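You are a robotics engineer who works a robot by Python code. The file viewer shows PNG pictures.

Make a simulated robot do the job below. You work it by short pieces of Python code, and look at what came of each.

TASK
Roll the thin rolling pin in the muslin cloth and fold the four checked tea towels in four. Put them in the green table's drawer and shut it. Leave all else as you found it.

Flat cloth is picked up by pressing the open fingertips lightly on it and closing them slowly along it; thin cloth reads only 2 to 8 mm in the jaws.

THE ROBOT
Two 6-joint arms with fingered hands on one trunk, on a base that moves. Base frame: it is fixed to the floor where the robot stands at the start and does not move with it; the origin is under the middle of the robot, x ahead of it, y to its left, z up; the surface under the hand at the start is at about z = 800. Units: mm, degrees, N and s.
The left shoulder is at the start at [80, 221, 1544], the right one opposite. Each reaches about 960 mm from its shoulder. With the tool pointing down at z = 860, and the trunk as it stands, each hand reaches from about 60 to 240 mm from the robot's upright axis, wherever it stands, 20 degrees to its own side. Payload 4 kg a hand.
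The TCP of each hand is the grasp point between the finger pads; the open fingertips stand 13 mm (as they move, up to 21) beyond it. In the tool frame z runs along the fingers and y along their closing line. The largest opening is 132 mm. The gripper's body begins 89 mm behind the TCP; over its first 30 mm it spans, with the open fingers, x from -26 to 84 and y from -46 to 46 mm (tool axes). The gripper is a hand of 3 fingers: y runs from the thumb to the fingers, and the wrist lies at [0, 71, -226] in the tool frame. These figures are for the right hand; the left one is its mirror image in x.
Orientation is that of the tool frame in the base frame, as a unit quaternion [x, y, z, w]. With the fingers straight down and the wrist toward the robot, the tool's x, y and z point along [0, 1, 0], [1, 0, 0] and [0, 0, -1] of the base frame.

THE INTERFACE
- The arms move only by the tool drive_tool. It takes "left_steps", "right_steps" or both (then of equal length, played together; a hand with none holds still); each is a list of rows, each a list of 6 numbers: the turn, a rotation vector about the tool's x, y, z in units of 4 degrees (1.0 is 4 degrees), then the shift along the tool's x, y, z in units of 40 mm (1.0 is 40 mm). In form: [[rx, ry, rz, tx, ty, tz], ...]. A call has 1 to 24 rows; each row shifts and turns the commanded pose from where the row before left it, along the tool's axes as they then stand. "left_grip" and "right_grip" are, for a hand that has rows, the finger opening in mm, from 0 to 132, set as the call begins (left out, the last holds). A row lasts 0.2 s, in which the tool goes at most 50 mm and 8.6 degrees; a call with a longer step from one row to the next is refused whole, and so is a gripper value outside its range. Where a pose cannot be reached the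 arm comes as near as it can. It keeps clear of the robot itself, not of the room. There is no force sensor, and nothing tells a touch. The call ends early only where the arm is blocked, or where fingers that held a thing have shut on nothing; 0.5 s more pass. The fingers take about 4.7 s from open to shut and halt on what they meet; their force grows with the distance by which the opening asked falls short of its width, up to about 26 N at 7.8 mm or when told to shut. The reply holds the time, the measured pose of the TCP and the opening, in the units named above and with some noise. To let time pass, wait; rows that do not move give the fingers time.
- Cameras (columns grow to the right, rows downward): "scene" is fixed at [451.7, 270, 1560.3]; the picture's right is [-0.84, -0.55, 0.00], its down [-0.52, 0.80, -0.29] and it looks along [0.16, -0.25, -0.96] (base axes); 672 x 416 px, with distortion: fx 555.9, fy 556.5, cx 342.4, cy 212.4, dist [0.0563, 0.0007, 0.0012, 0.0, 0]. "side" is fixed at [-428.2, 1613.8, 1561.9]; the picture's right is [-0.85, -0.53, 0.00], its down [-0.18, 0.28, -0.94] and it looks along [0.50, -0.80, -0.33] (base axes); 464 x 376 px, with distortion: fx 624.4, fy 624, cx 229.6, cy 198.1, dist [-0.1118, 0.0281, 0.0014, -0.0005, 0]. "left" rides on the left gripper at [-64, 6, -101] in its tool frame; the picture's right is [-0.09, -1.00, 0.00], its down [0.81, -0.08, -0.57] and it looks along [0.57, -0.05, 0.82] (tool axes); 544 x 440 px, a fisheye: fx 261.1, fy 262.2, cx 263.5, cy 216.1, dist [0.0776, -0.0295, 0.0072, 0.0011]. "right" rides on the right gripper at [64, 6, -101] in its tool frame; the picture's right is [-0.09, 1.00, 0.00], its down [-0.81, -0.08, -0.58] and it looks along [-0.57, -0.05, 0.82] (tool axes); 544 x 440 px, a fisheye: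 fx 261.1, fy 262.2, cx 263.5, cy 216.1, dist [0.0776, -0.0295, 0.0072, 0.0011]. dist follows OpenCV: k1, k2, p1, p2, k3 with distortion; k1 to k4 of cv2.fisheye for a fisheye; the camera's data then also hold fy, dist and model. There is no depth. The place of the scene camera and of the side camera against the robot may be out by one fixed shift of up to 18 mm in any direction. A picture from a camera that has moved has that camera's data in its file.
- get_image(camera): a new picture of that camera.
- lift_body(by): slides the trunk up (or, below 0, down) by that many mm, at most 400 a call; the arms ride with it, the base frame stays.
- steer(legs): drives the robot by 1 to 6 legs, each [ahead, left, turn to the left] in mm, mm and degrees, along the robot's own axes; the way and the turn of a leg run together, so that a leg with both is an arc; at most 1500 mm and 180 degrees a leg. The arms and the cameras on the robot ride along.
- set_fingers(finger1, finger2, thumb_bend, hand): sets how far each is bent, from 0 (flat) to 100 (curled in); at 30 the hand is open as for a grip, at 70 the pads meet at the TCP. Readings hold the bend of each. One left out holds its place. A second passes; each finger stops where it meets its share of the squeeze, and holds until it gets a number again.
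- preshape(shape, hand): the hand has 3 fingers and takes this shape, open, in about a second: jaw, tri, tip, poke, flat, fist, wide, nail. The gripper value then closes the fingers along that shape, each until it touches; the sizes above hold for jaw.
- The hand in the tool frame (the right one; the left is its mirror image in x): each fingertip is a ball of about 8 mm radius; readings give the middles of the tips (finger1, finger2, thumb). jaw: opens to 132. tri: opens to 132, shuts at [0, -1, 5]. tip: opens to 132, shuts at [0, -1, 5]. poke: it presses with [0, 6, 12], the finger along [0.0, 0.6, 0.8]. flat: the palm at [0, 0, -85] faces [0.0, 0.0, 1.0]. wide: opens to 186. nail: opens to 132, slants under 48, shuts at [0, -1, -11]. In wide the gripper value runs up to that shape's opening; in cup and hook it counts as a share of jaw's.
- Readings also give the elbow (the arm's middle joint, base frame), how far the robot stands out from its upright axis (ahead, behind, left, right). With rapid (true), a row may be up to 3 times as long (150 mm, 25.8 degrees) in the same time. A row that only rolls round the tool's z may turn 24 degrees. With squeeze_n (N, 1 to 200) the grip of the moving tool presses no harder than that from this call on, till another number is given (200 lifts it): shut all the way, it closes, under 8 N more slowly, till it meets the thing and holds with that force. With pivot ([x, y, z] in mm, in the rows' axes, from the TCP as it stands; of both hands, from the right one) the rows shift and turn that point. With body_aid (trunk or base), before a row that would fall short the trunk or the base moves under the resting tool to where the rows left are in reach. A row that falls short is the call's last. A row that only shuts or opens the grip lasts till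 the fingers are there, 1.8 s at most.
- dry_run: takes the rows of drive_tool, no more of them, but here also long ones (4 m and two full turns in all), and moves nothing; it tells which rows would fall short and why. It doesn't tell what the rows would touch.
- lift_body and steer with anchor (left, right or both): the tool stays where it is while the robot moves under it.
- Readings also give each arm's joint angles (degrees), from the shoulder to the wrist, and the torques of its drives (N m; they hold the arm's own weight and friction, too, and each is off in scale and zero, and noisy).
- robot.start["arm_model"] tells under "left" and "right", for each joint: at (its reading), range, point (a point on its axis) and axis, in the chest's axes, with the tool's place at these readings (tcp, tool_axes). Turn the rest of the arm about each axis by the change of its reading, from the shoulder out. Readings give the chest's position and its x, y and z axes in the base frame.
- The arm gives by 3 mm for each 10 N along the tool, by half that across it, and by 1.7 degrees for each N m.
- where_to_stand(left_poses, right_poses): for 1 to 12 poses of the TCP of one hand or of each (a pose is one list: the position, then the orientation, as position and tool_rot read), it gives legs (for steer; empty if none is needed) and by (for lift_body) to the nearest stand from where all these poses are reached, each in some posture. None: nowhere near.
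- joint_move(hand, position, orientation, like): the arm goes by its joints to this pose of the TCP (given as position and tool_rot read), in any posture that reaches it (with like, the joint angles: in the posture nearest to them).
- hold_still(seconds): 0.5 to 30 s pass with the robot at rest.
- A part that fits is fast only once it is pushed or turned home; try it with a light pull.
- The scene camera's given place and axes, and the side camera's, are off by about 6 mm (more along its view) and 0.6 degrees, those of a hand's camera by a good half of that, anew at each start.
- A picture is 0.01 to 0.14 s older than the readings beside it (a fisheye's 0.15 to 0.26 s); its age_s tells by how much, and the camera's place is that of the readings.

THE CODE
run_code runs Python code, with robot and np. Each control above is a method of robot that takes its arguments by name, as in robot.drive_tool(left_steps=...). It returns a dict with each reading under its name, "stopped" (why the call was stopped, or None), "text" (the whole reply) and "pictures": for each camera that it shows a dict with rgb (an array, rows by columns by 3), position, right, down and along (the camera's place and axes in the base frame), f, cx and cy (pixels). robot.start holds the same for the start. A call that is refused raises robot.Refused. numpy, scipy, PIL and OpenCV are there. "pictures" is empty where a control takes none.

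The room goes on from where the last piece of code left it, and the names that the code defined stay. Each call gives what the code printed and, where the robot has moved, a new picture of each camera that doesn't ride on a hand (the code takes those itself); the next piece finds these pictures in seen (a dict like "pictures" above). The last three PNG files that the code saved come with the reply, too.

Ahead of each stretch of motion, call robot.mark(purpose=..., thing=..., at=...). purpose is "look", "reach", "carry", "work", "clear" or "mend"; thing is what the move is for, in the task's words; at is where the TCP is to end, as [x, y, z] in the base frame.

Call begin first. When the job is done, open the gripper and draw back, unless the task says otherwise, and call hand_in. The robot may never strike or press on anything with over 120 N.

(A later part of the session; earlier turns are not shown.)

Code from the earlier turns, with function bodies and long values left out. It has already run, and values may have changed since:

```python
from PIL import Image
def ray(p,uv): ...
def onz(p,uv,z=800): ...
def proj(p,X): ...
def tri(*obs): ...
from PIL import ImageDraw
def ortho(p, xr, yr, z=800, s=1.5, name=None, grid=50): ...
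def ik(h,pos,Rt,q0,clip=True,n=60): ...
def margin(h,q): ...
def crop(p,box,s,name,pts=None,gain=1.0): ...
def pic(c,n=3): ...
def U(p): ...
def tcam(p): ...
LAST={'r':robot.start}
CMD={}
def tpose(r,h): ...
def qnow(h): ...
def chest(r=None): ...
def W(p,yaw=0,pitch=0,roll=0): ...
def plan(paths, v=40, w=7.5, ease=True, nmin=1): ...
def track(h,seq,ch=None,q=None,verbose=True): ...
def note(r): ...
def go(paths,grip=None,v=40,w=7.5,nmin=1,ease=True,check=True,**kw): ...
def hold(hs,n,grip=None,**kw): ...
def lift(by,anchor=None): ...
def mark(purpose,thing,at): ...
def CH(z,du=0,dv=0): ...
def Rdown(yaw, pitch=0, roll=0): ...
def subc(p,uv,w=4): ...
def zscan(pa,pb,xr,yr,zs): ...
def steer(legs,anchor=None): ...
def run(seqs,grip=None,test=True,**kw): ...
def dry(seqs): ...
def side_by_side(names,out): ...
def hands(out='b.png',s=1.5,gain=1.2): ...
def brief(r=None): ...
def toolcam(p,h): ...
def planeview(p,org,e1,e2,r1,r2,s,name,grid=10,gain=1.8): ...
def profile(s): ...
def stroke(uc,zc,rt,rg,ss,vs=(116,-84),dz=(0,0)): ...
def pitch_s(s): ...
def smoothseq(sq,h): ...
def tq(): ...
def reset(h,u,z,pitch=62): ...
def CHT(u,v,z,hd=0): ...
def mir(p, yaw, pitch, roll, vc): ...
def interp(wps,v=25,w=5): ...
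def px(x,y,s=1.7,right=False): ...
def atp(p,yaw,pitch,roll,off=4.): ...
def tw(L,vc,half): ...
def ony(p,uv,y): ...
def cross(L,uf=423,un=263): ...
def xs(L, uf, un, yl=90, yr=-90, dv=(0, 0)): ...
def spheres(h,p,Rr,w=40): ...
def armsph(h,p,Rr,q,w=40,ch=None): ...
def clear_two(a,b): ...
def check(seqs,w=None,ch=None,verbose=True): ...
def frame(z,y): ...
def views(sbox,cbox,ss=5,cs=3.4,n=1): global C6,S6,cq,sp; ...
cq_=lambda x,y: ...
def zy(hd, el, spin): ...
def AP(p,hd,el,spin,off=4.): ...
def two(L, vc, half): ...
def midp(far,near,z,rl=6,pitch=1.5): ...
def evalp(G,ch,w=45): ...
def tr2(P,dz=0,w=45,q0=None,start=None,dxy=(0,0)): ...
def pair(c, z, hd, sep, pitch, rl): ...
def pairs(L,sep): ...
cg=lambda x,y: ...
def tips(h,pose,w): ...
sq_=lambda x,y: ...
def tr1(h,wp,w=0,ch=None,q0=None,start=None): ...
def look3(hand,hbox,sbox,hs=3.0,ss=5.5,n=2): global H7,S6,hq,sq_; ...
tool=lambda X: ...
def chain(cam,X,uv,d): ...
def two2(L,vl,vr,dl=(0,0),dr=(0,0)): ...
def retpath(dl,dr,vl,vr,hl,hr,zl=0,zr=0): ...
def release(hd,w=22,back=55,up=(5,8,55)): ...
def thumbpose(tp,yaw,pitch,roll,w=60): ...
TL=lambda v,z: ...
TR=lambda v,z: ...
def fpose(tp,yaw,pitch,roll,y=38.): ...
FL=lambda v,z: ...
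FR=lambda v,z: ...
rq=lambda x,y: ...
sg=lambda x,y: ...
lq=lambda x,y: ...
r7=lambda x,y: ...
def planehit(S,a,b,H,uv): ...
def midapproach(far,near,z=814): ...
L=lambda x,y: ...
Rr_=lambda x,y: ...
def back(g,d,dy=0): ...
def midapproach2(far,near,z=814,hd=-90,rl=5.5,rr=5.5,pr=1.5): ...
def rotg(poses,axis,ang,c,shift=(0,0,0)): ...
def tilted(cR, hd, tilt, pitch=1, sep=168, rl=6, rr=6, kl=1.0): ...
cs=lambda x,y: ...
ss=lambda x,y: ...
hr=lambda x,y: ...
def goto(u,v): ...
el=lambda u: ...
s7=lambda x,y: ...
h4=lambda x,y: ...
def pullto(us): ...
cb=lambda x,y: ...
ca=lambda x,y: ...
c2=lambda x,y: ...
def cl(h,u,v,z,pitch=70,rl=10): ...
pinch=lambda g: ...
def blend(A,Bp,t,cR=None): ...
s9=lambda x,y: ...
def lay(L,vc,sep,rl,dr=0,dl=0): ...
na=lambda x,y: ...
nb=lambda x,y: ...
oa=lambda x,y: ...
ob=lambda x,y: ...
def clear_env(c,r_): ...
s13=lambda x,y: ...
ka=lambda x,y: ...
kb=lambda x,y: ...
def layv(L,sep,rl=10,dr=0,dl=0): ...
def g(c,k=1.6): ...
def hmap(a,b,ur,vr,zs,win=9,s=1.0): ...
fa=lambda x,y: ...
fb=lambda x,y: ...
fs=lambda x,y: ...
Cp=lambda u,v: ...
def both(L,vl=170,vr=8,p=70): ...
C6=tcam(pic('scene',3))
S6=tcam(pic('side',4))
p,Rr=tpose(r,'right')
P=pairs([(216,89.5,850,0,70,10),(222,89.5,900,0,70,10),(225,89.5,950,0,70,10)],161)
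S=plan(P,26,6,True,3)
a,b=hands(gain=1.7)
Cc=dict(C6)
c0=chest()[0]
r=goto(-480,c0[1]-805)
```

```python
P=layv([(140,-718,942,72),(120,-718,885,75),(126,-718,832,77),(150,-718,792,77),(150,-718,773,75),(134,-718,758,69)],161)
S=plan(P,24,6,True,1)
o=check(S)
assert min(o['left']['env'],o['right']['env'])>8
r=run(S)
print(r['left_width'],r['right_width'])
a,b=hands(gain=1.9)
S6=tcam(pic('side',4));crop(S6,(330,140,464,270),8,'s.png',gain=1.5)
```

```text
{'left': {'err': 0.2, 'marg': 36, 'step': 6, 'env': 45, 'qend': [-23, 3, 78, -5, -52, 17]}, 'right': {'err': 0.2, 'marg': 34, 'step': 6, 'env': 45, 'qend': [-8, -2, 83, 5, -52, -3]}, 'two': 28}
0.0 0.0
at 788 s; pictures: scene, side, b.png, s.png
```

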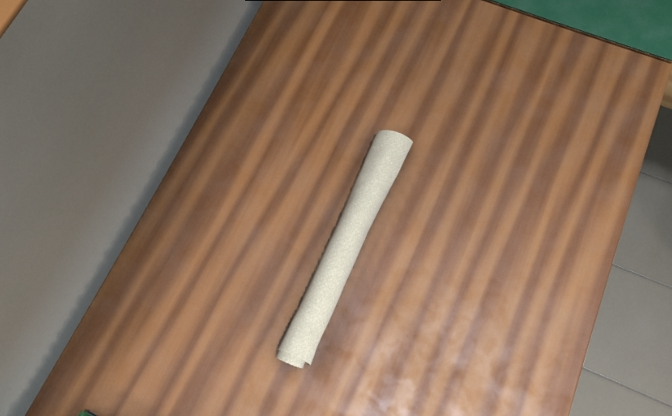

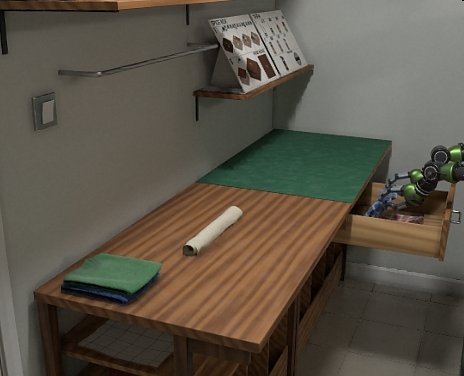

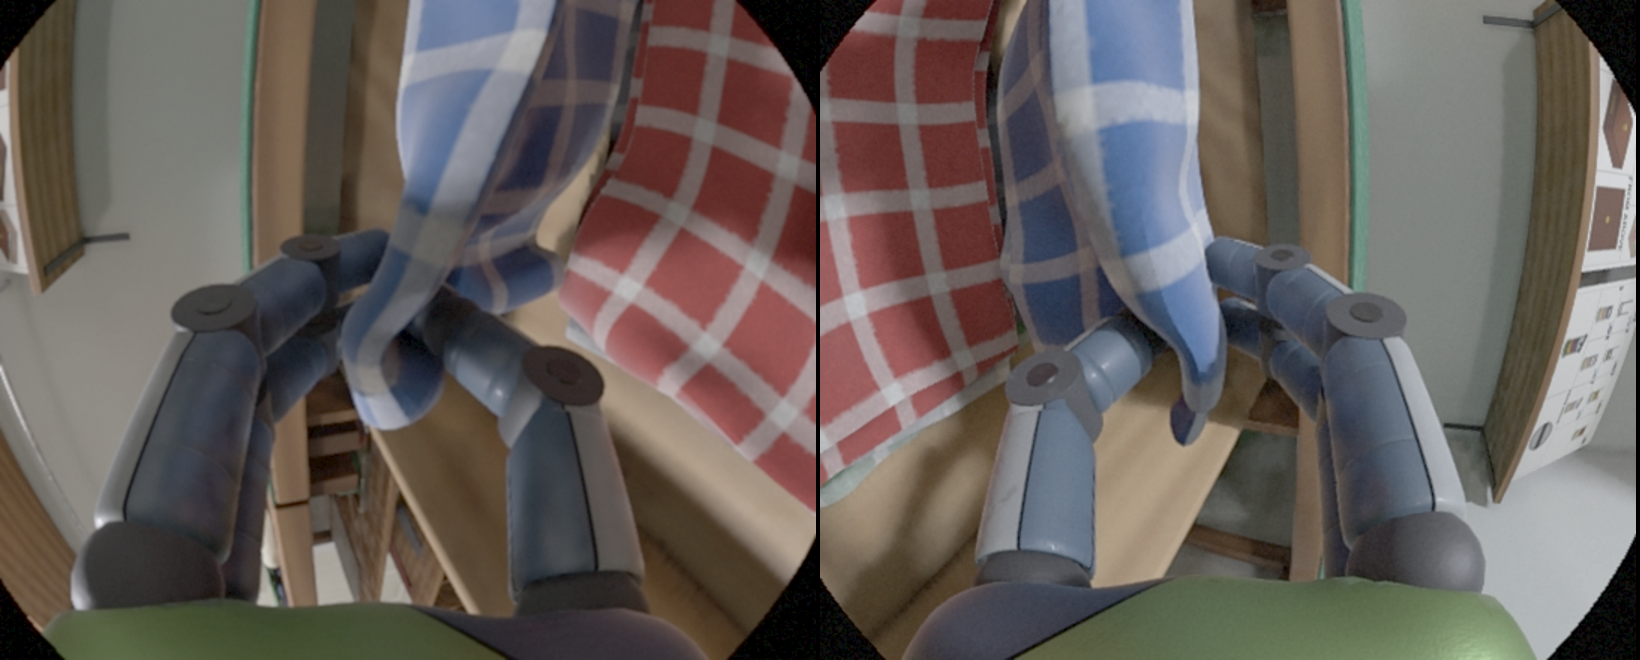

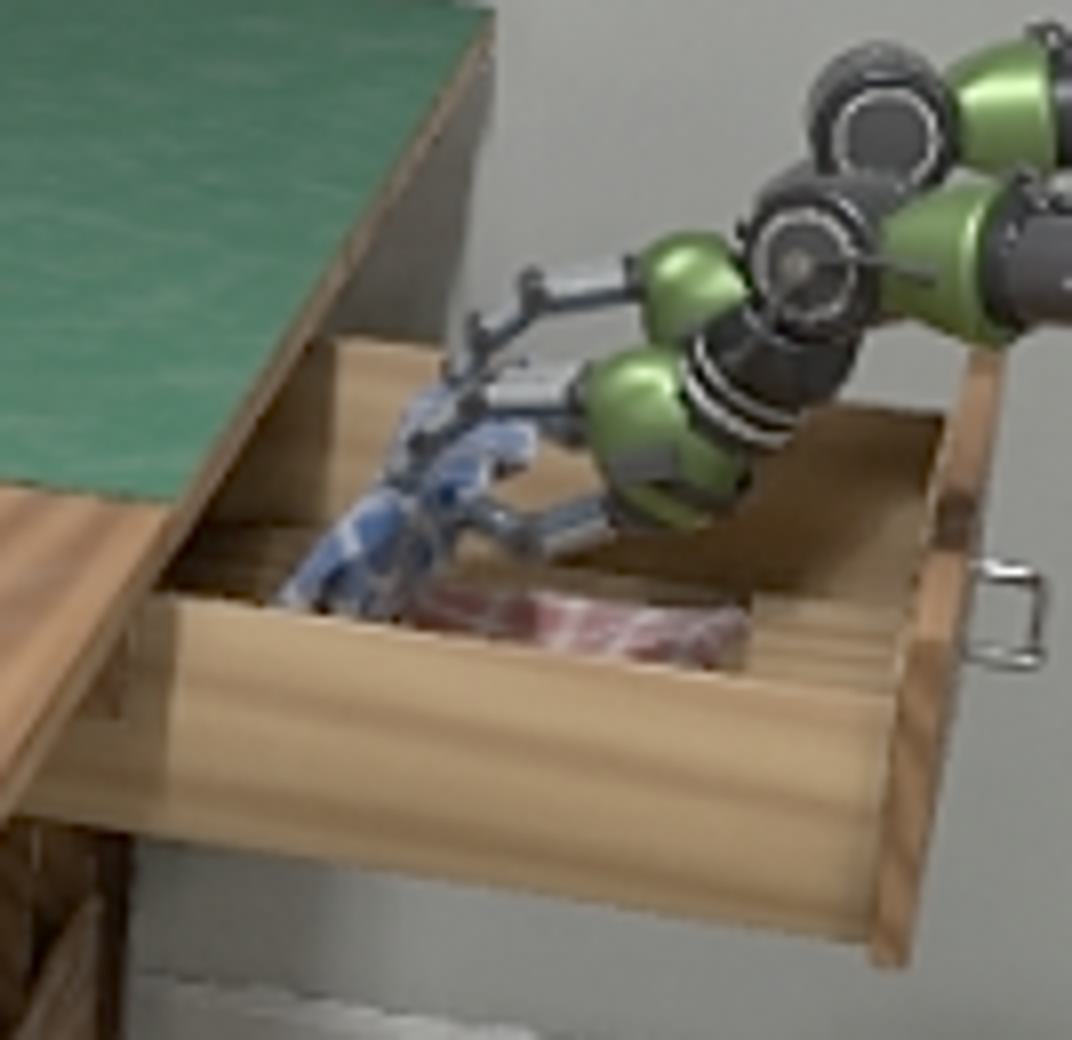

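```python
P=layv([(110,-718,741,60),(82,-718,721,51),(60,-718,703,44),(46,-718,692,40)],161)
S=plan(P,18,6,True,1)
o=check(S)
assert min(o['left']['env'],o['right']['env'])>8
r=run(S)
a,b=hands(gain=1.9)
S6=tcam(pic('side',4));crop(S6,(330,140,464,270),8,'s.png',gain=1.5)
```

```text
{'left': {'err': 0.3, 'marg': 36, 'step': 6, 'env': 39, 'qend': [-23, 3, 78, 7, -79, 15]}, 'right': {'err': 0.3, 'marg': 33, 'step': 6, 'env': 39, 'qend': [-8, -1, 83, 8, -82, 0]}, 'two': 28}
at 791 s; pictures: scene, side, b.png, s.png
```

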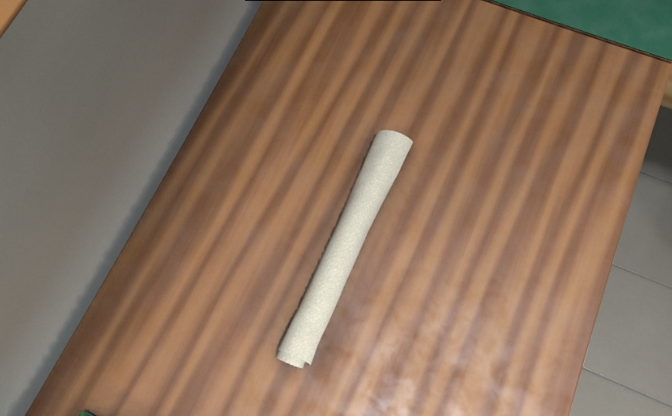

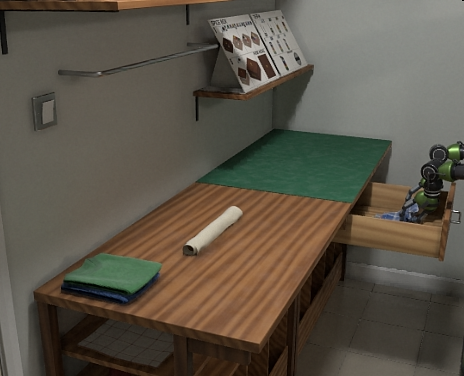

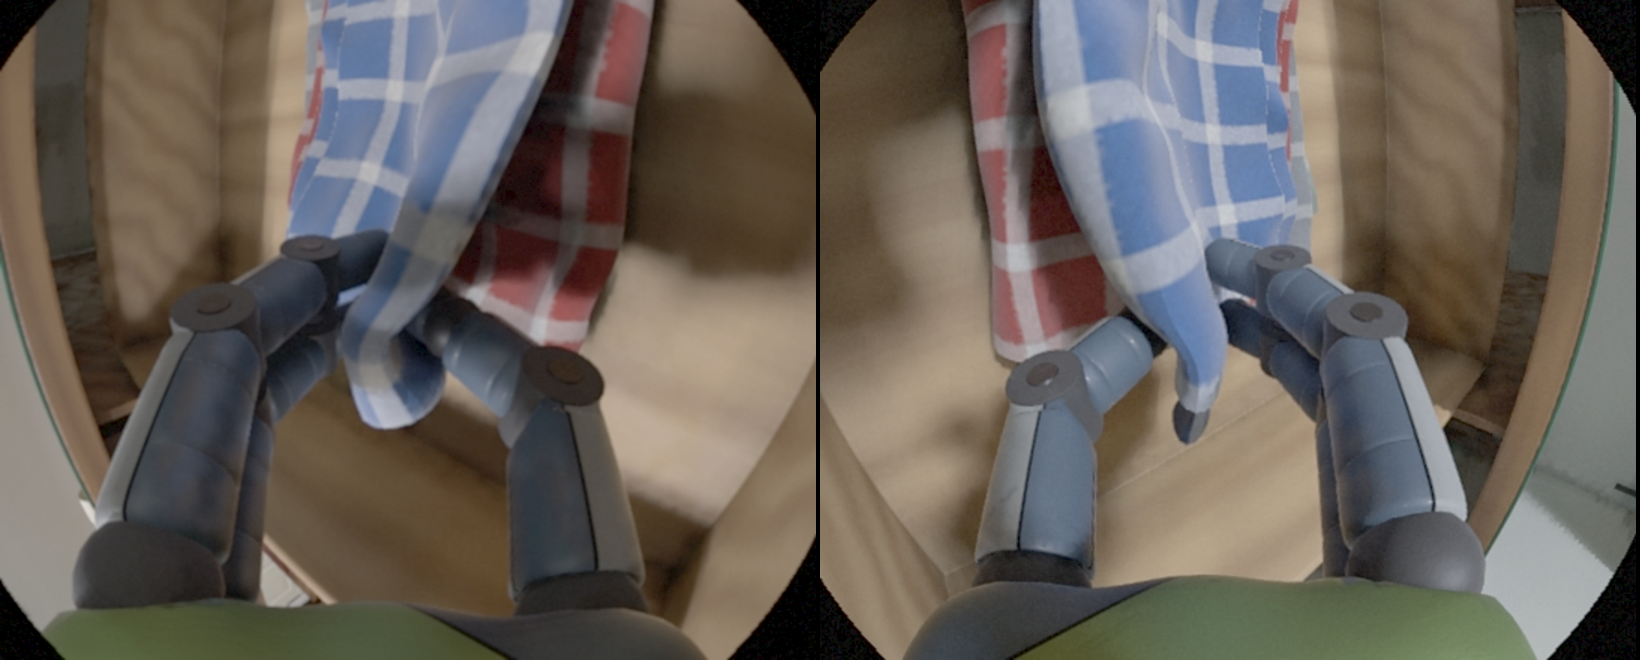

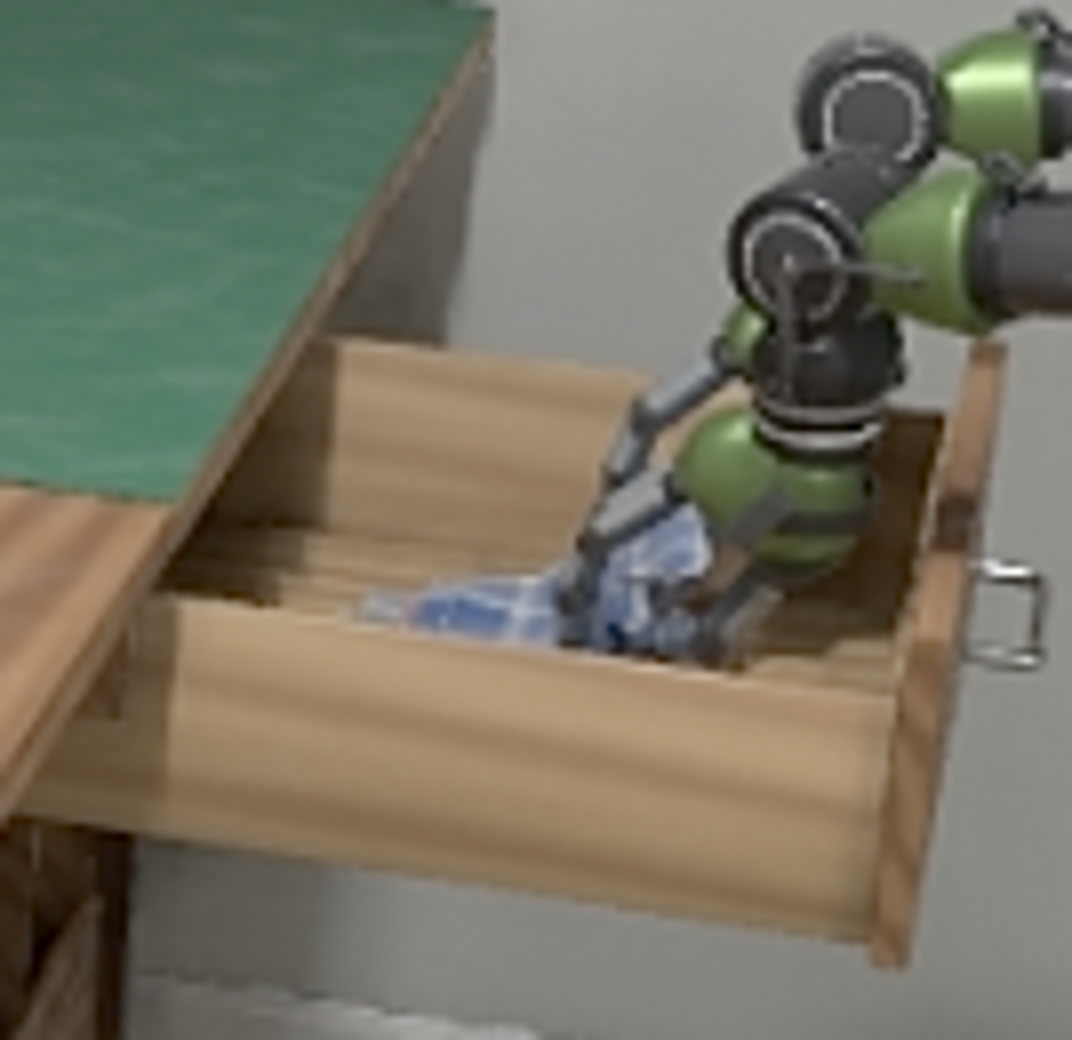

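```python
mark('clear','blue tea towel',(40,-718,815))
r=hold(['left','right'],1,{'left':32,'right':32})
P=layv([(28,-718,691,36),(9,-718,692,30),(1,-718,706,31),(7,-718,756,39),(40,-718,815,48)],161)
S=plan(P,20,6,True,1)
o=check(S,{'left':32,'right':32})
assert min(o['left']['env'],o['right']['env'])>8
r=run(S)
a=tcam(pic('left',3));b=tcam(pic('right',3))
ortho(g(a),(-60,230),(-880,-560),655,2.8,'l.png');ortho(g(b),(-60,230),(-880,-560),655,2.8,'r.png');side_by_side(['l.png','r.png'],'c.png')
H,Sc=hmap(a,b,(-20,180),(-780,-660),list(range(630,710,1)))
print(H[::20,::15])
a,b=hands(gain=1.7)
S6=tcam(pic('side',4));crop(S6,(330,140,464,270),8,'s.png',gain=1.5)
```

```text
{'left': {'err': 0.3, 'marg': 23, 'step': 6, 'env': 12, 'qend': [-25, -3, 103, 4, -90, 19]}, 'right': {'err': 0.3, 'marg': 20, 'step': 6, 'env': 12, 'qend': [-8, -8, 108, 6, -92, 2]}, 'two': 28}
[[708 641 637 678 633 680 635 634]
 [649 647 643 639 638 639 639 639]
 [650 648 646 644 643 643 645 644]
 [647 646 644 643 644 644 644 645]
 [640 641 640 641 641 641 642 643]
 [638 638 639 640 640 642 642 645]
 [639 640 643 643 644 648 647 647]
 [642 643 650 649 650 657 656 656]
 [647 649 658 658 659 665 664 661]
 [651 654 660 661 665 670 668 664]]
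at 795 s; pictures: scene, side, c.png, b.png, s.png
```

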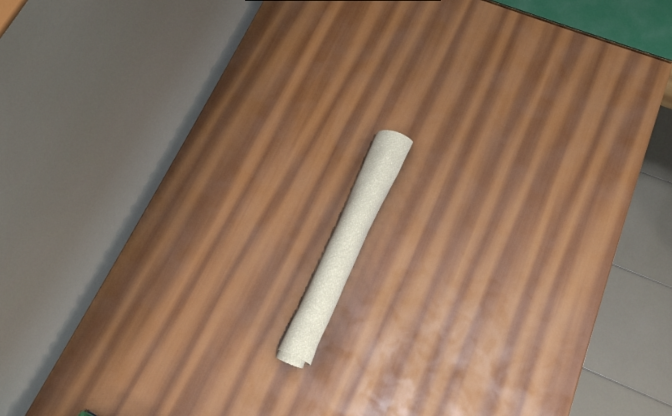

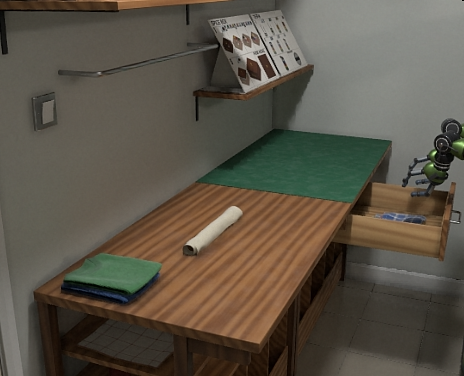

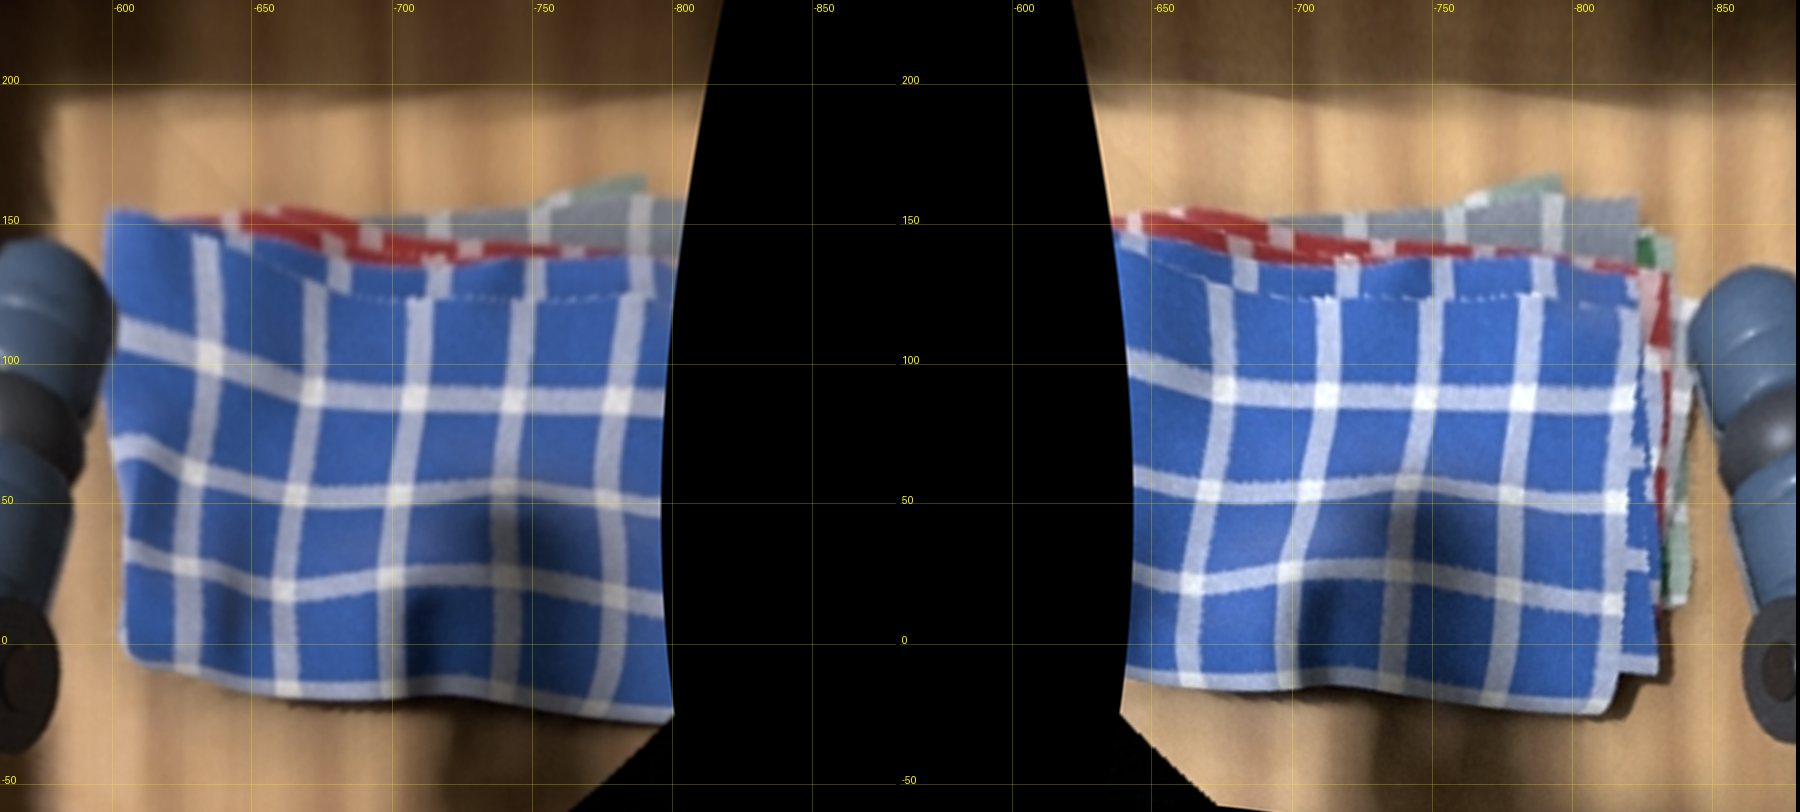

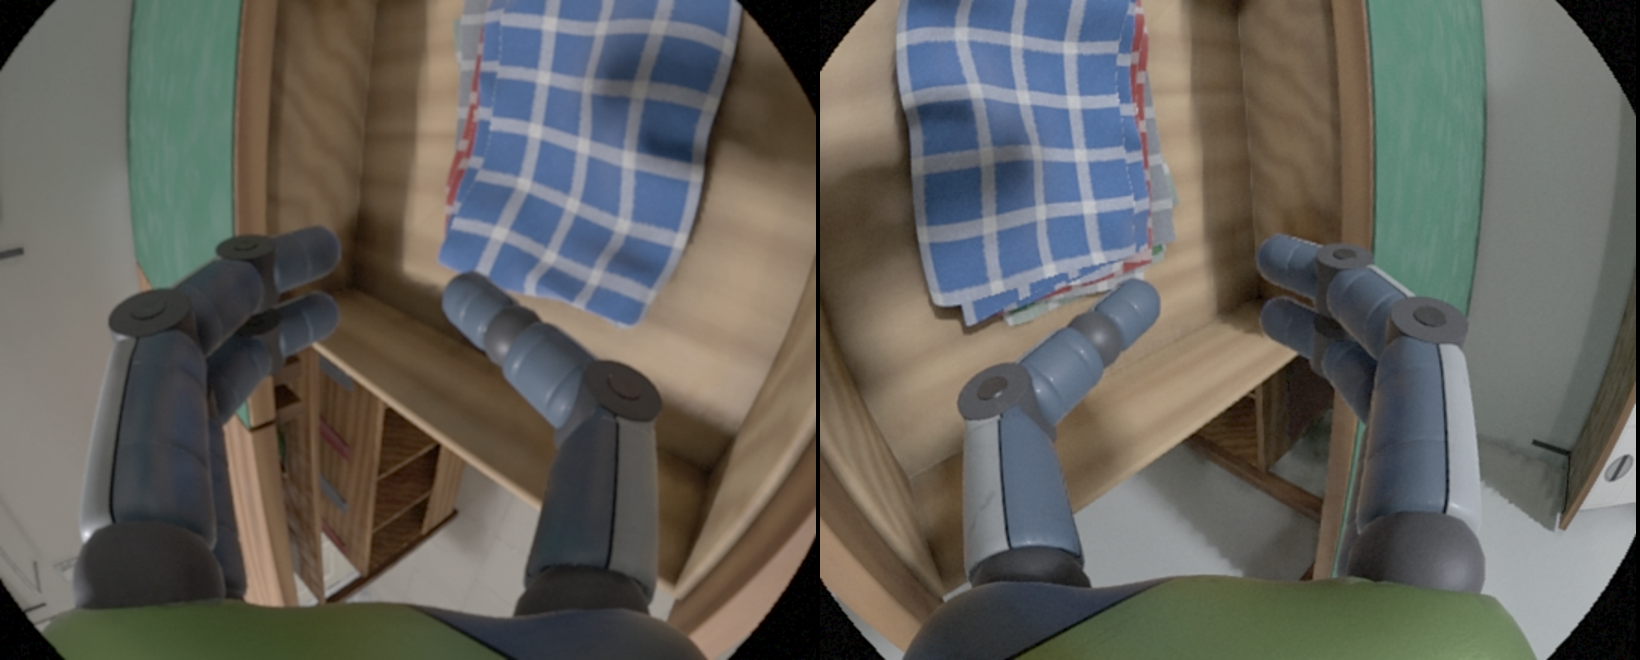

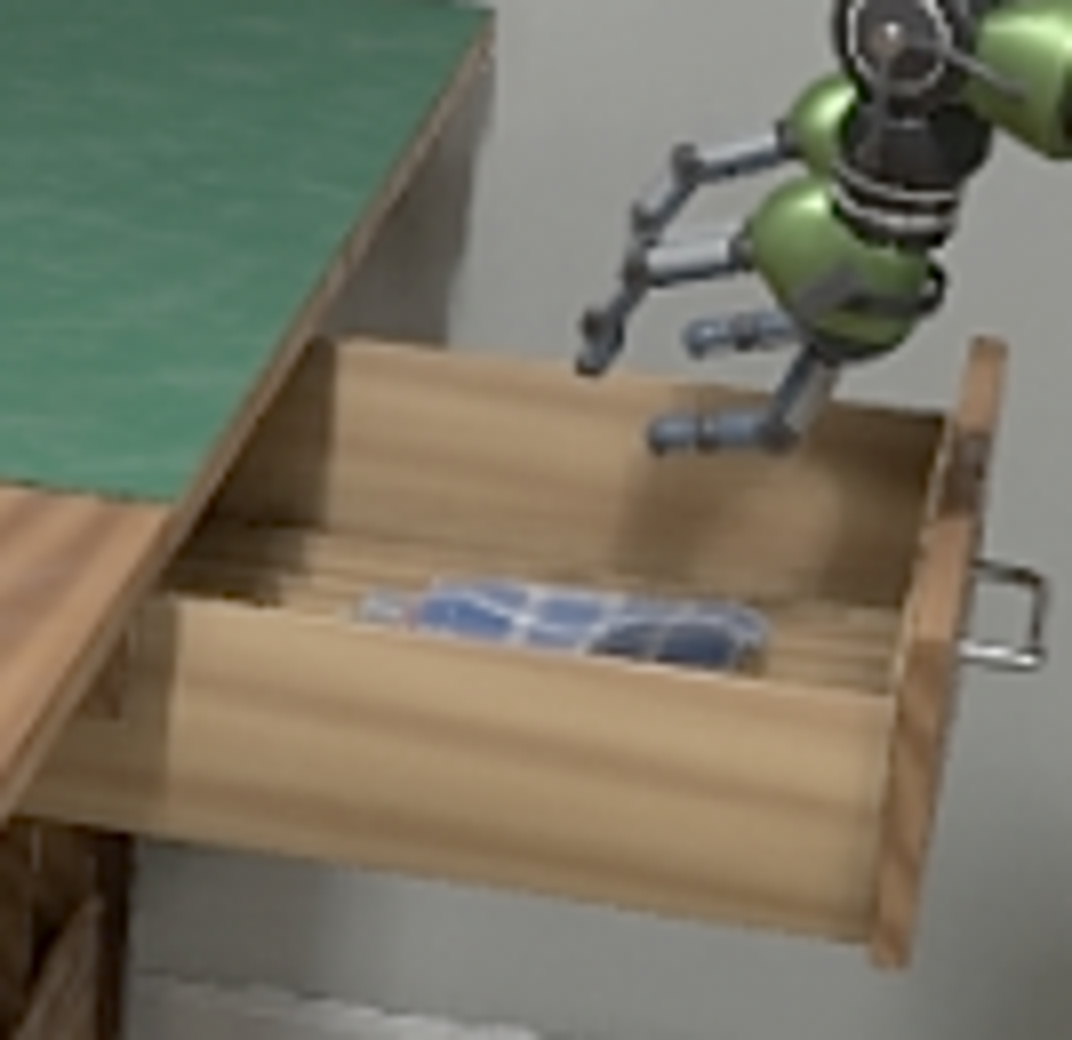

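```python
C6=tcam(pic('scene',4));S6=tcam(pic('side',6))
ortho(C6,(500,640),(-220,230),823,3.4,'c.png')
crop(S6,(175,198,250,262),14,'s.png',gain=1.2)
print(LAST['r']['stands out'],LAST['r']['trunk travel left (down, up)'],LAST['r']['robot x, y, heading'],U(np.array([*LAST['r']['robot x, y, heading'][:2],0])))
```

```text
[560.0, 290.0, 320.0, 300.0] [-623.0, 217.0] [-365.7, -736.4, 9.4] [-485.7 -663.4    0. ]
at 795 s; pictures: c.png, s.png
```

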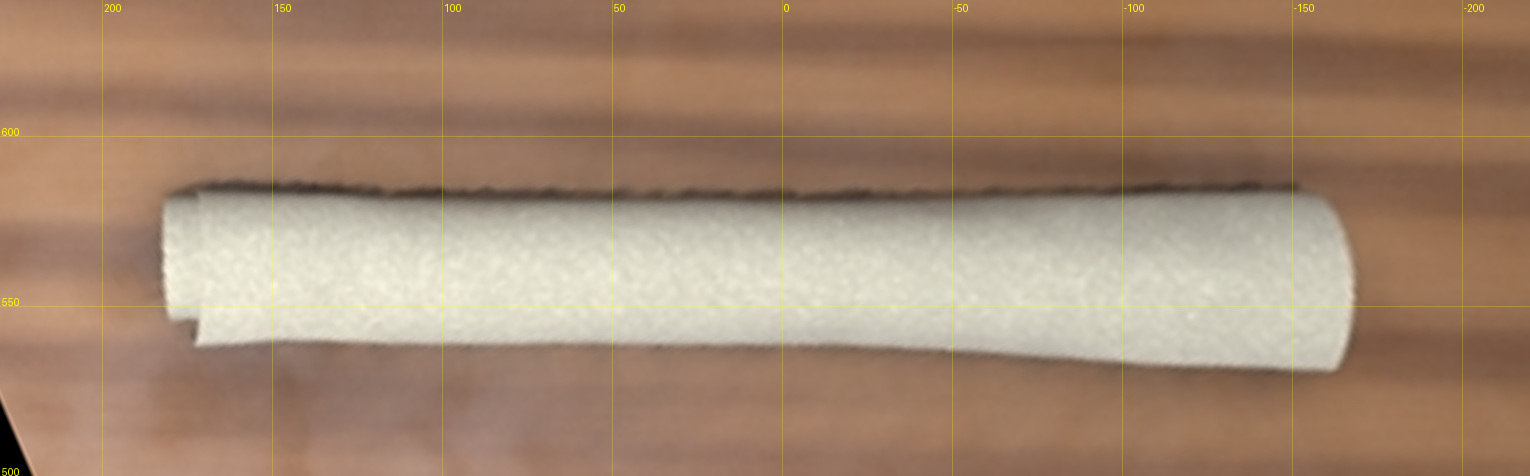

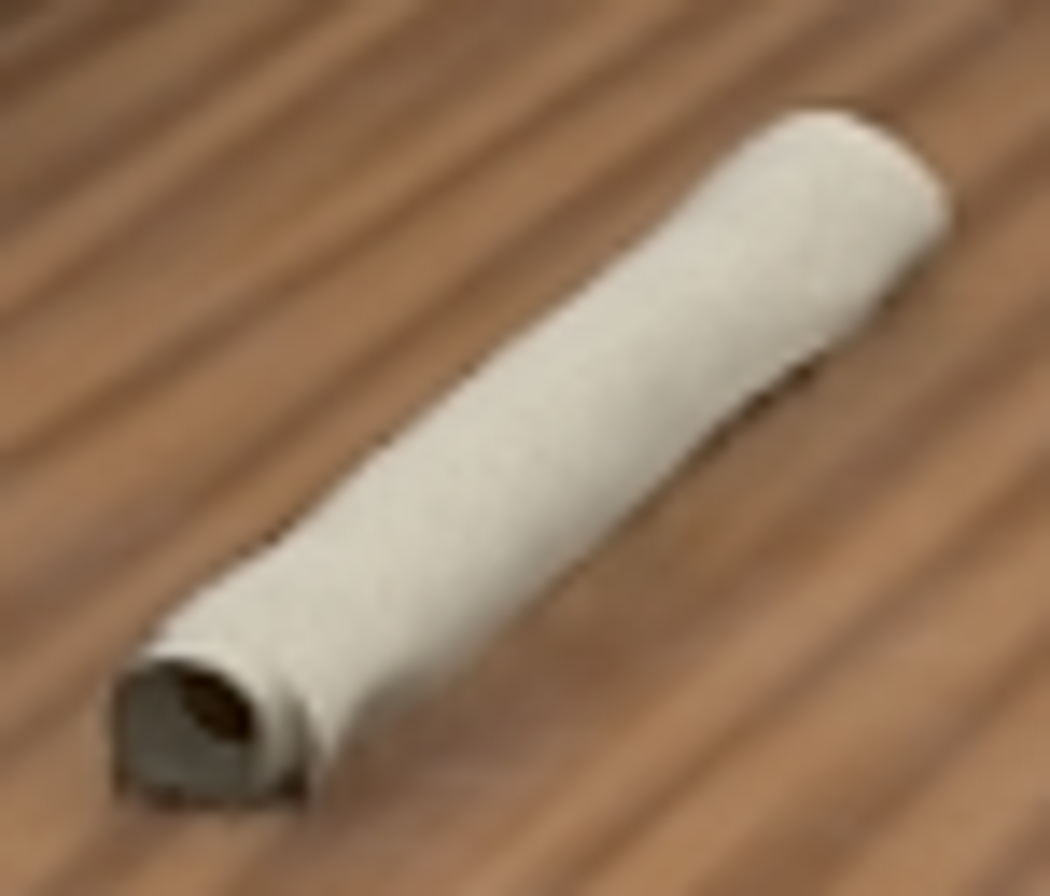

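```python
q0=qnow('right');print(q0.round(), {j:robot.start['arm_model']['right'][j]['range'] for j in robot.start['arm_model']['right'] if isinstance(robot.start['arm_model']['right'][j],dict)} if isinstance(robot.start['arm_model']['right'],dict) else '')
def tst(h,pose,ch,w=50,q=None):
    cp,cR=ch;best=None
    q=qnow(h) if q is None else q
    for k in range(3):q,e=ik(h,cR.T@(pose[0]-cp),cR.T@pose[1],q)
    s=armsph(h,*pose,q,w,ch)
    return round(float(e),1),round(margin(h,q)),q.round().astype(int).tolist(),round(float(clear_env(*s)))
print('pick')
for cu in (-150,-100,-50):
  for cz in (1370,1450,1530):
    print(cu,cz,[tst('right',W((557,10,826),0,p,0),CHT(cu,180,cz)) for p in (5,15)])
print('place')
for cu in (-480,-400,-320):
  for cz in (1370,1450,1530):
    print(cu,cz,[tst('right',W((-58,-721,645),0,p,0),CHT(cu,-560,cz)) for p in (-15,-8,0)])
```

```text
[ -8.  -8. 109.   6. -92.   2.] {}
pick
-150 1370 [(30.7, 0, [-4, 64, 2, 2, -101, 4], 9), (0.0, 10, [-5, 49, 31, 2, -105, 5], 4)]
-150 1450 [(58.4, 7, [-4, 45, 31, 2, -108, 4], 9), (27.1, 17, [-5, 44, 29, 2, -98, 4], 4)]
-150 1530 [(102.6, 12, [-4, 41, 29, 2, -103, 4], 9), (69.6, 23, [-5, 40, 29, 2, -92, 4], 4)]
-100 1370 [(12.5, 0, [-5, 46, 36, 3, -115, 5], 9), (11.8, 0, [-5, 35, 57, 2, -115, 6], 4)]
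-100 1450 [(25.1, 0, [-5, 57, 2, 3, -94, 4], 9), (0.2, 15, [-5, 40, 35, 2, -100, 5], 4)]
-100 1530 [(65.0, 14, [-5, 39, 29, 2, -101, 4], 9), (32.1, 24, [-5, 38, 29, 2, -91, 5], 4)]
-50 1370 [(73.6, 0, [-5, 33, 60, 4, -115, 6], 9), (47.5, 0, [-5, 26, 73, 3, -115, 6], 4)]
-50 1450 [(0.0, 4, [-5, 38, 38, 3, -111, 5], 9), (0.1, 6, [-5, 27, 57, 2, -109, 6], 4)]
-50 1530 [(28.3, 15, [-5, 37, 29, 3, -100, 5], 9), (0.1, 24, [-5, 37, 26, 2, -88, 5], 4)]
place
-480 1370 [(0.1, 1, [-7, 26, 34, 7, -114, 7], -9), (1.5, 0, [-8, 17, 50, 6, -115, 8], -12), (0.1, 3, [-8, 10, 63, 6, -112, 9], -12)]
-480 1450 [(49.1, 0, [-7, 37, 2, 6, -93, 4], -9), (21.6, 16, [-8, 23, 29, 6, -99, 6], -12), (0.1, 24, [-8, 23, 26, 5, -89, 6], -12)]
-480 1530 [(106.4, 13, [-7, 21, 29, 5, -102, 5], -9), (83.1, 20, [-8, 20, 29, 5, -95, 6], -12), (58.5, 27, [-8, 18, 29, 5, -86, 6], -12)]
-400 1370 [(45.6, 0, [-9, 8, 61, 9, -115, 10], -9), (27.1, 0, [-9, 3, 70, 8, -115, 10], -12), (0.0, 0, [-10, -3, 78, 7, -115, 11], -12)]
-400 1450 [(2.7, 13, [-9, 26, 15, 7, -95, 6], -9), (0.1, 14, [-9, 12, 41, 7, -101, 8], -12), (0.1, 17, [-10, 4, 55, 7, -98, 9], -12)]
-400 1530 [(67.0, 17, [-9, 16, 29, 7, -98, 6], -9), (44.5, 25, [-9, 15, 29, 7, -90, 6], -12), (21.1, 27, [-10, 13, 29, 6, -81, 7], -12)]
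-320 1370 [(55.8, 0, [-11, -5, 76, 11, -115, 13], -9), (28.4, 0, [-12, -10, 83, 10, -115, 13], -12), (0.0, 1, [-13, -15, 89, 9, -114, 14], -12)]
-320 1450 [(0.1, 7, [-11, 4, 49, 9, -108, 9], -9), (0.0, 10, [-12, -2, 60, 9, -105, 10], -12), (0.0, 16, [-13, -8, 68, 9, -99, 12], -12)]
-320 1530 [(29.6, 23, [-11, 9, 32, 9, -92, 7], -9), (11.6, 27, [-12, 10, 29, 9, -85, 7], -12), (0.0, 30, [-13, 6, 32, 9, -78, 8], -12)]
at 795 s; pictures: none, as the robot has not moved
```

```python
print('stack far edge',[onz(cam,[px],z).round(0).tolist() for cam,px,z in ((b,Rr_(1178,203),626),(b,Rr_(1152,100),628),(a,L(457,100),628),(a,L(446,205),650))])
print('back wall foot',onz(b,[Rr_(1245,100),Rr_(1255,290)],620).round(0).tolist(),onz(a,[L(368,100),L(356,285)],620).round(0).tolist())
print('pick')
for cu in (-220,-180,-140):
    print(cu,[tst('left',atp((557,10,825),0,p,0),CHT(cu,-130,1370),62) for p in (20,25,30)])
print('place')
for cu in (-440,-400,-360,-320):
    print(cu,[tst('left',atp((216,-721,646),0,p,0),CHT(cu,-860,1370),50) for p in (25,30,35)])
for p in (25,30,35):
    c,r_=spheres('left',*atp((216,-721,646),0,p,0),50)
    print(p,[(int(x[0]),int(x[2]),int(rr),round(float(clear_env(x[None],np.array([rr]))))) for x,rr in zip(c,r_)])
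```

```text
stack far edge [[[192.0, -800.0, 626.0]], [[175.0, -709.0, 628.0]], [[178.0, -730.0, 628.0]], [[158.0, -644.0, 650.0]]]
back wall foot [[307.0, -705.0, 620.0], [301.0, -921.0, 620.0]] [[304.0, -734.0, 620.0], [302.0, -525.0, 620.0]]
pick
-220 [(33.7, 15, [-7, 52, 29, 2, -100, 7], 2), (17.1, 20, [-7, 52, 28, 2, -95, 7], -1), (0.3, 10, [-7, 58, 12, 1, -81, 7], -4)]
-180 [(0.1, 16, [-7, 56, 18, 2, -94, 7], 2), (0.1, 16, [-7, 46, 38, 2, -99, 7], -1), (0.0, 17, [-8, 40, 48, 1, -98, 8], -4)]
-140 [(0.0, 6, [-8, 40, 49, 3, -109, 8], 2), (0.1, 8, [-8, 35, 57, 2, -107, 8], -1), (0.0, 11, [-8, 31, 63, 1, -104, 8], -4)]
place
-440 [(15.7, 22, [-9, 37, 24, 2, -76, 8], -4), (2.2, 8, [-9, 42, 10, 2, -62, 8], 2), (0.2, 28, [-9, 31, 30, 1, -67, 9], -1)]
-400 [(0.0, 33, [-9, 29, 35, 2, -80, 8], -4), (0.0, 37, [-10, 24, 43, 2, -78, 9], 2), (0.1, 41, [-10, 20, 49, 1, -74, 10], -1)]
-360 [(0.1, 29, [-10, 19, 52, 3, -86, 9], -4), (0.0, 33, [-10, 15, 57, 2, -82, 10], 2), (0.0, 37, [-11, 12, 60, 1, -78, 11], -1)]
-320 [(0.3, 26, [-11, 11, 63, 3, -89, 11], -4), (0.1, 30, [-11, 8, 67, 2, -85, 11], 2), (0.1, 35, [-12, 5, 69, 1, -80, 12], -1)]
25 [(246, 659, 8, 31), (246, 659, 8, 31), (186, 632, 8, 4), (250, 686, 9, 44), (250, 686, 9, 44), (164, 648, 9, 19), (248, 715, 12, 43), (248, 715, 12, 43), (142, 665, 12, 34), (189, 754, 32, -4), (153, 737, 30, 38), (175, 746, 22, 22), (165, 753, 18, 32), (164, 803, 40, 8), (183, 884, 62, 28)]
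30 [(245, 661, 8, 34), (245, 661, 8, 34), (187, 629, 8, 2), (247, 689, 9, 48), (247, 689, 9, 48), (164, 643, 9, 15), (242, 717, 12, 40), (242, 717, 12, 40), (140, 659, 12, 27), (180, 751, 32, 5), (145, 731, 30, 47), (167, 742, 22, 31), (156, 749, 18, 42), (151, 798, 40, 22), (162, 880, 62, 33)]
35 [(243, 664, 8, 36), (243, 664, 8, 36), (188, 627, 8, -1), (243, 691, 9, 52), (243, 691, 9, 52), (164, 639, 9, 10), (235, 719, 12, 38), (235, 719, 12, 38), (139, 652, 12, 21), (171, 747, 32, 15), (138, 724, 30, 57), (158, 737, 22, 41), (147, 743, 18, 52), (138, 791, 40, 35), (142, 875, 62, 41)]
at 795 s; pictures: none, as the robot has not moved
```

```python
c0=chest()[0];tgt=np.array([-165,-130.]);d=np.r_[tgt+[3,0]-c0[:2],0]
pre=atp(np.array([520,10,895.])-d,0,33,0)
P={'left':[cl('left',90,-615,868,46,8),pre],'right':[cl('right',45,-803,862,52),cl('right',50,-810,895,56)]}
S=plan(P,38,7,True,1)
o=check(S,{'left':62,'right':32})
ch=CHT(-165,-130,1370.7)
print(tr1('left',[atp((548,10,850),0,23,0),atp((557,10,826),0,20,0)],62,ch,q0=np.array(o['left']['qend'],float),start=atp((520,10,895),0,33,0)))
```

```text
{'left': {'err': 0.0, 'marg': 0, 'step': 6, 'env': 80, 'qend': [-8, 28, 80, 1, -115, 9]}, 'right': {'err': 0.3, 'marg': 20, 'step': 3, 'env': 80, 'qend': [-7, -9, 119, 6, -94, 0]}, 'two': 33}
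(0.3, [2, 5, 8, 12], [-7, 48, 35, 3, -103, 7], 3, [545.0, 10.0, 1066.0])
at 795 s; pictures: none, as the robot has not moved
```

```python
tgt=np.array([-175,-130.]);d=np.r_[tgt+[3,0]-c0[:2],0]
pre=atp(np.array([525,10,890.])-d,0,42,0)
P={'left':[cl('left',90,-615,866,47,8),pre],'right':[cl('right',45,-803,860,54),cl('right',52,-810,890,62)]}
S=plan(P,38,7,True,1)
o=check(S,{'left':62,'right':32})
ch=CHT(*tgt,1370.7)
print(tr1('left',[atp((548,10,855),0,27,0),atp((557,10,826),0,20,0)],62,ch,q0=np.array(o['left']['qend'],float),start=atp((525,10,890),0,42,0)))
assert o['left']['marg']>5 and o['right']['marg']>5
mark('reach','thin rolling pin in the muslin cloth',(557,10,826))
r=run(S,{'left':64})
r=goto(*(tgt+[3,0]))
print(chest()[0],{h:CMD[h][0].round(0) for h in CMD})
a=tcam(pic('left',2));C6=tcam(pic('scene',2))
crop(a,(0,0,544,440),1.8,'b.png',gain=1.2)
```

```text
{'left': {'err': 0.3, 'marg': 9, 'step': 5, 'env': 62, 'qend': [-9, 24, 83, 0, -105, 9]}, 'right': {'err': 0.2, 'marg': 23, 'step': 3, 'env': 80, 'qend': [-7, -12, 119, 5, -85, 0]}, 'two': 34}
(0.1, [8, 8, 10, 17], [-7, 52, 26, 3, -98, 7], 3, [545.0, 10.0, 1066.0])
[-177.5 -129.4 1370.7] {'left': array([516.,  12., 894.]), 'right': array([ 355., -275.,  892.])}
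at 800 s; pictures: scene, side, b.png
```

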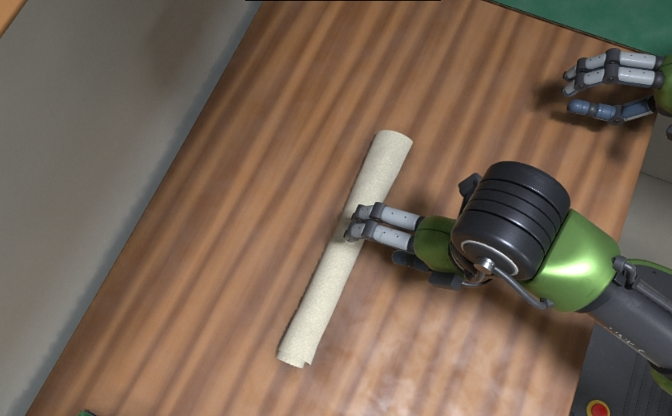

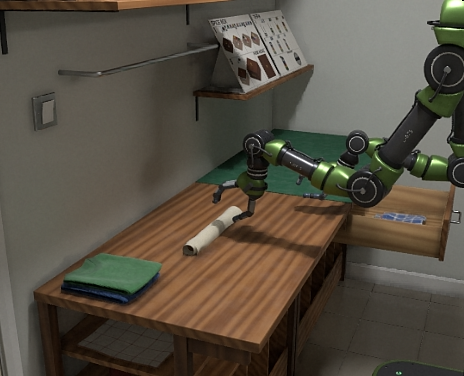

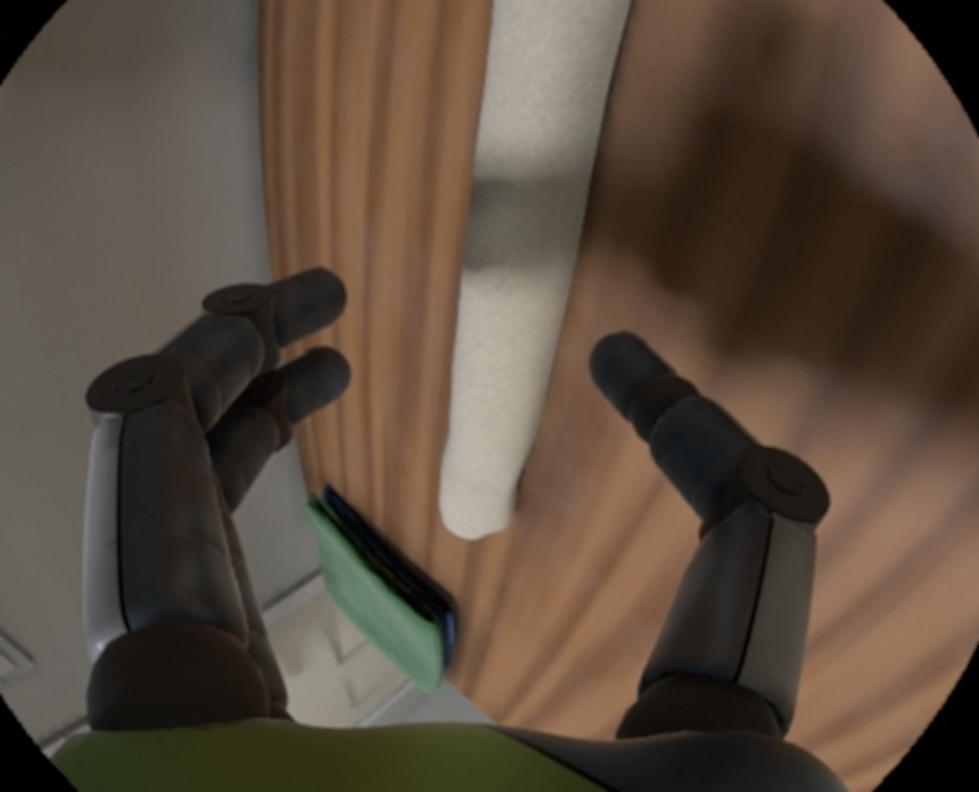

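```python
f=lambda x,y:(x/1.8-.5,y/1.8-.5)
o_=np.array(a['position'],float);print(o_)
for e1,e2 in (((492,10),(628,10)),((473,180),(594,180)),((457,330),(562,330)),((447,440),(535,440))):
    d1,d2=ray(a,[f(*e1),f(*e2)]);an=[np.arctan2(d[0],-d[2]) for d in (d1,d2)];m=np.mean(an);hw=abs(an[0]-an[1])/2
    zc=821;D=(o_[2]-zc)/np.cos(m);print('u',round(o_[0]+D*np.sin(m),1),'rad',round(D*np.sin(hw),1),'v',onz(a,[f((e1[0]+e2[0])/2,e1[1])],835)[0,1].round())
print('left end',onz(a,[f(474,538)],838).round(0))
r=LAST['r'];p,Rr=tpose(r,'left');ft=np.array(r['left_fingertips'])@Rr.T+p;uv=proj(C6,ft);print(ft.round(0),uv.round(1))
im=Image.fromarray(np.array(crop(C6,(330,185,450,290),8,None,gain=1.2)));D=ImageDraw.Draw(im)
for x,y in uv:
    X=(x+.5-330)*8;Y=(y+.5-185)*8;D.ellipse([X-52,Y-52,X+52,Y+52],outline=(255,255,0))
im.save('c.png')
```

```text
[452.4 -53.  971.4]
u 553.5 rad 22.8 v -82.0
u 555.2 rad 22.3 v -26.0
u 556.5 rad 22.6 v 33.0
u 557.8 rad 22.4 v 92.0
left end [[547. 164. 838.]]
[[549.   0. 916.]
 [548.  23. 917.]
 [488.  12. 863.]] [[358.2 218.8]
 [351.3 236.4]
 [397.9 257.6]]
at 800 s; pictures: c.png
```

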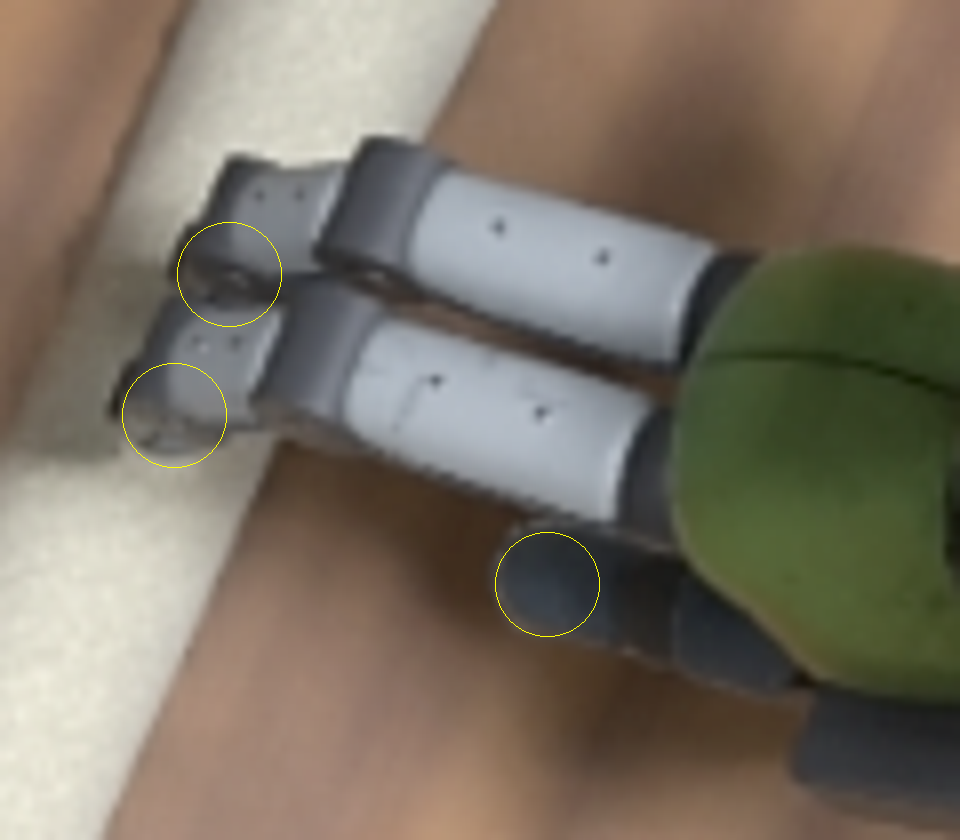

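```python
P={'left':[atp((541,9,863),-1,28,0),atp((551,9,842),-1,22,0),atp((558,9,826),-1,20,0)]}
S=plan(P,20,6,True,1);o=check(S,{'left':64})
r=run(S)
a=tcam(pic('left',2));crop(a,(0,0,544,440),1.5,'l.png',gain=1.3)
S6=tcam(pic('side',4));crop(S6,(170,170,280,262),7.2,'r.png',gain=1.2);side_by_side(['l.png','r.png'],'b.png')
p,Rr=tpose(r,'left');print((np.array(r['left_fingertips'])@Rr.T+p).round(0))
```

```text
{'left': {'err': 0.3, 'marg': 7, 'step': 16, 'env': 2, 'qend': [-7, 58, 14, 2, -92, 6]}, 'two': 207}
[[597.  -4. 838.]
 [596.  20. 840.]
 [520.   9. 812.]]
at 803 s; pictures: scene, side, b.png
```

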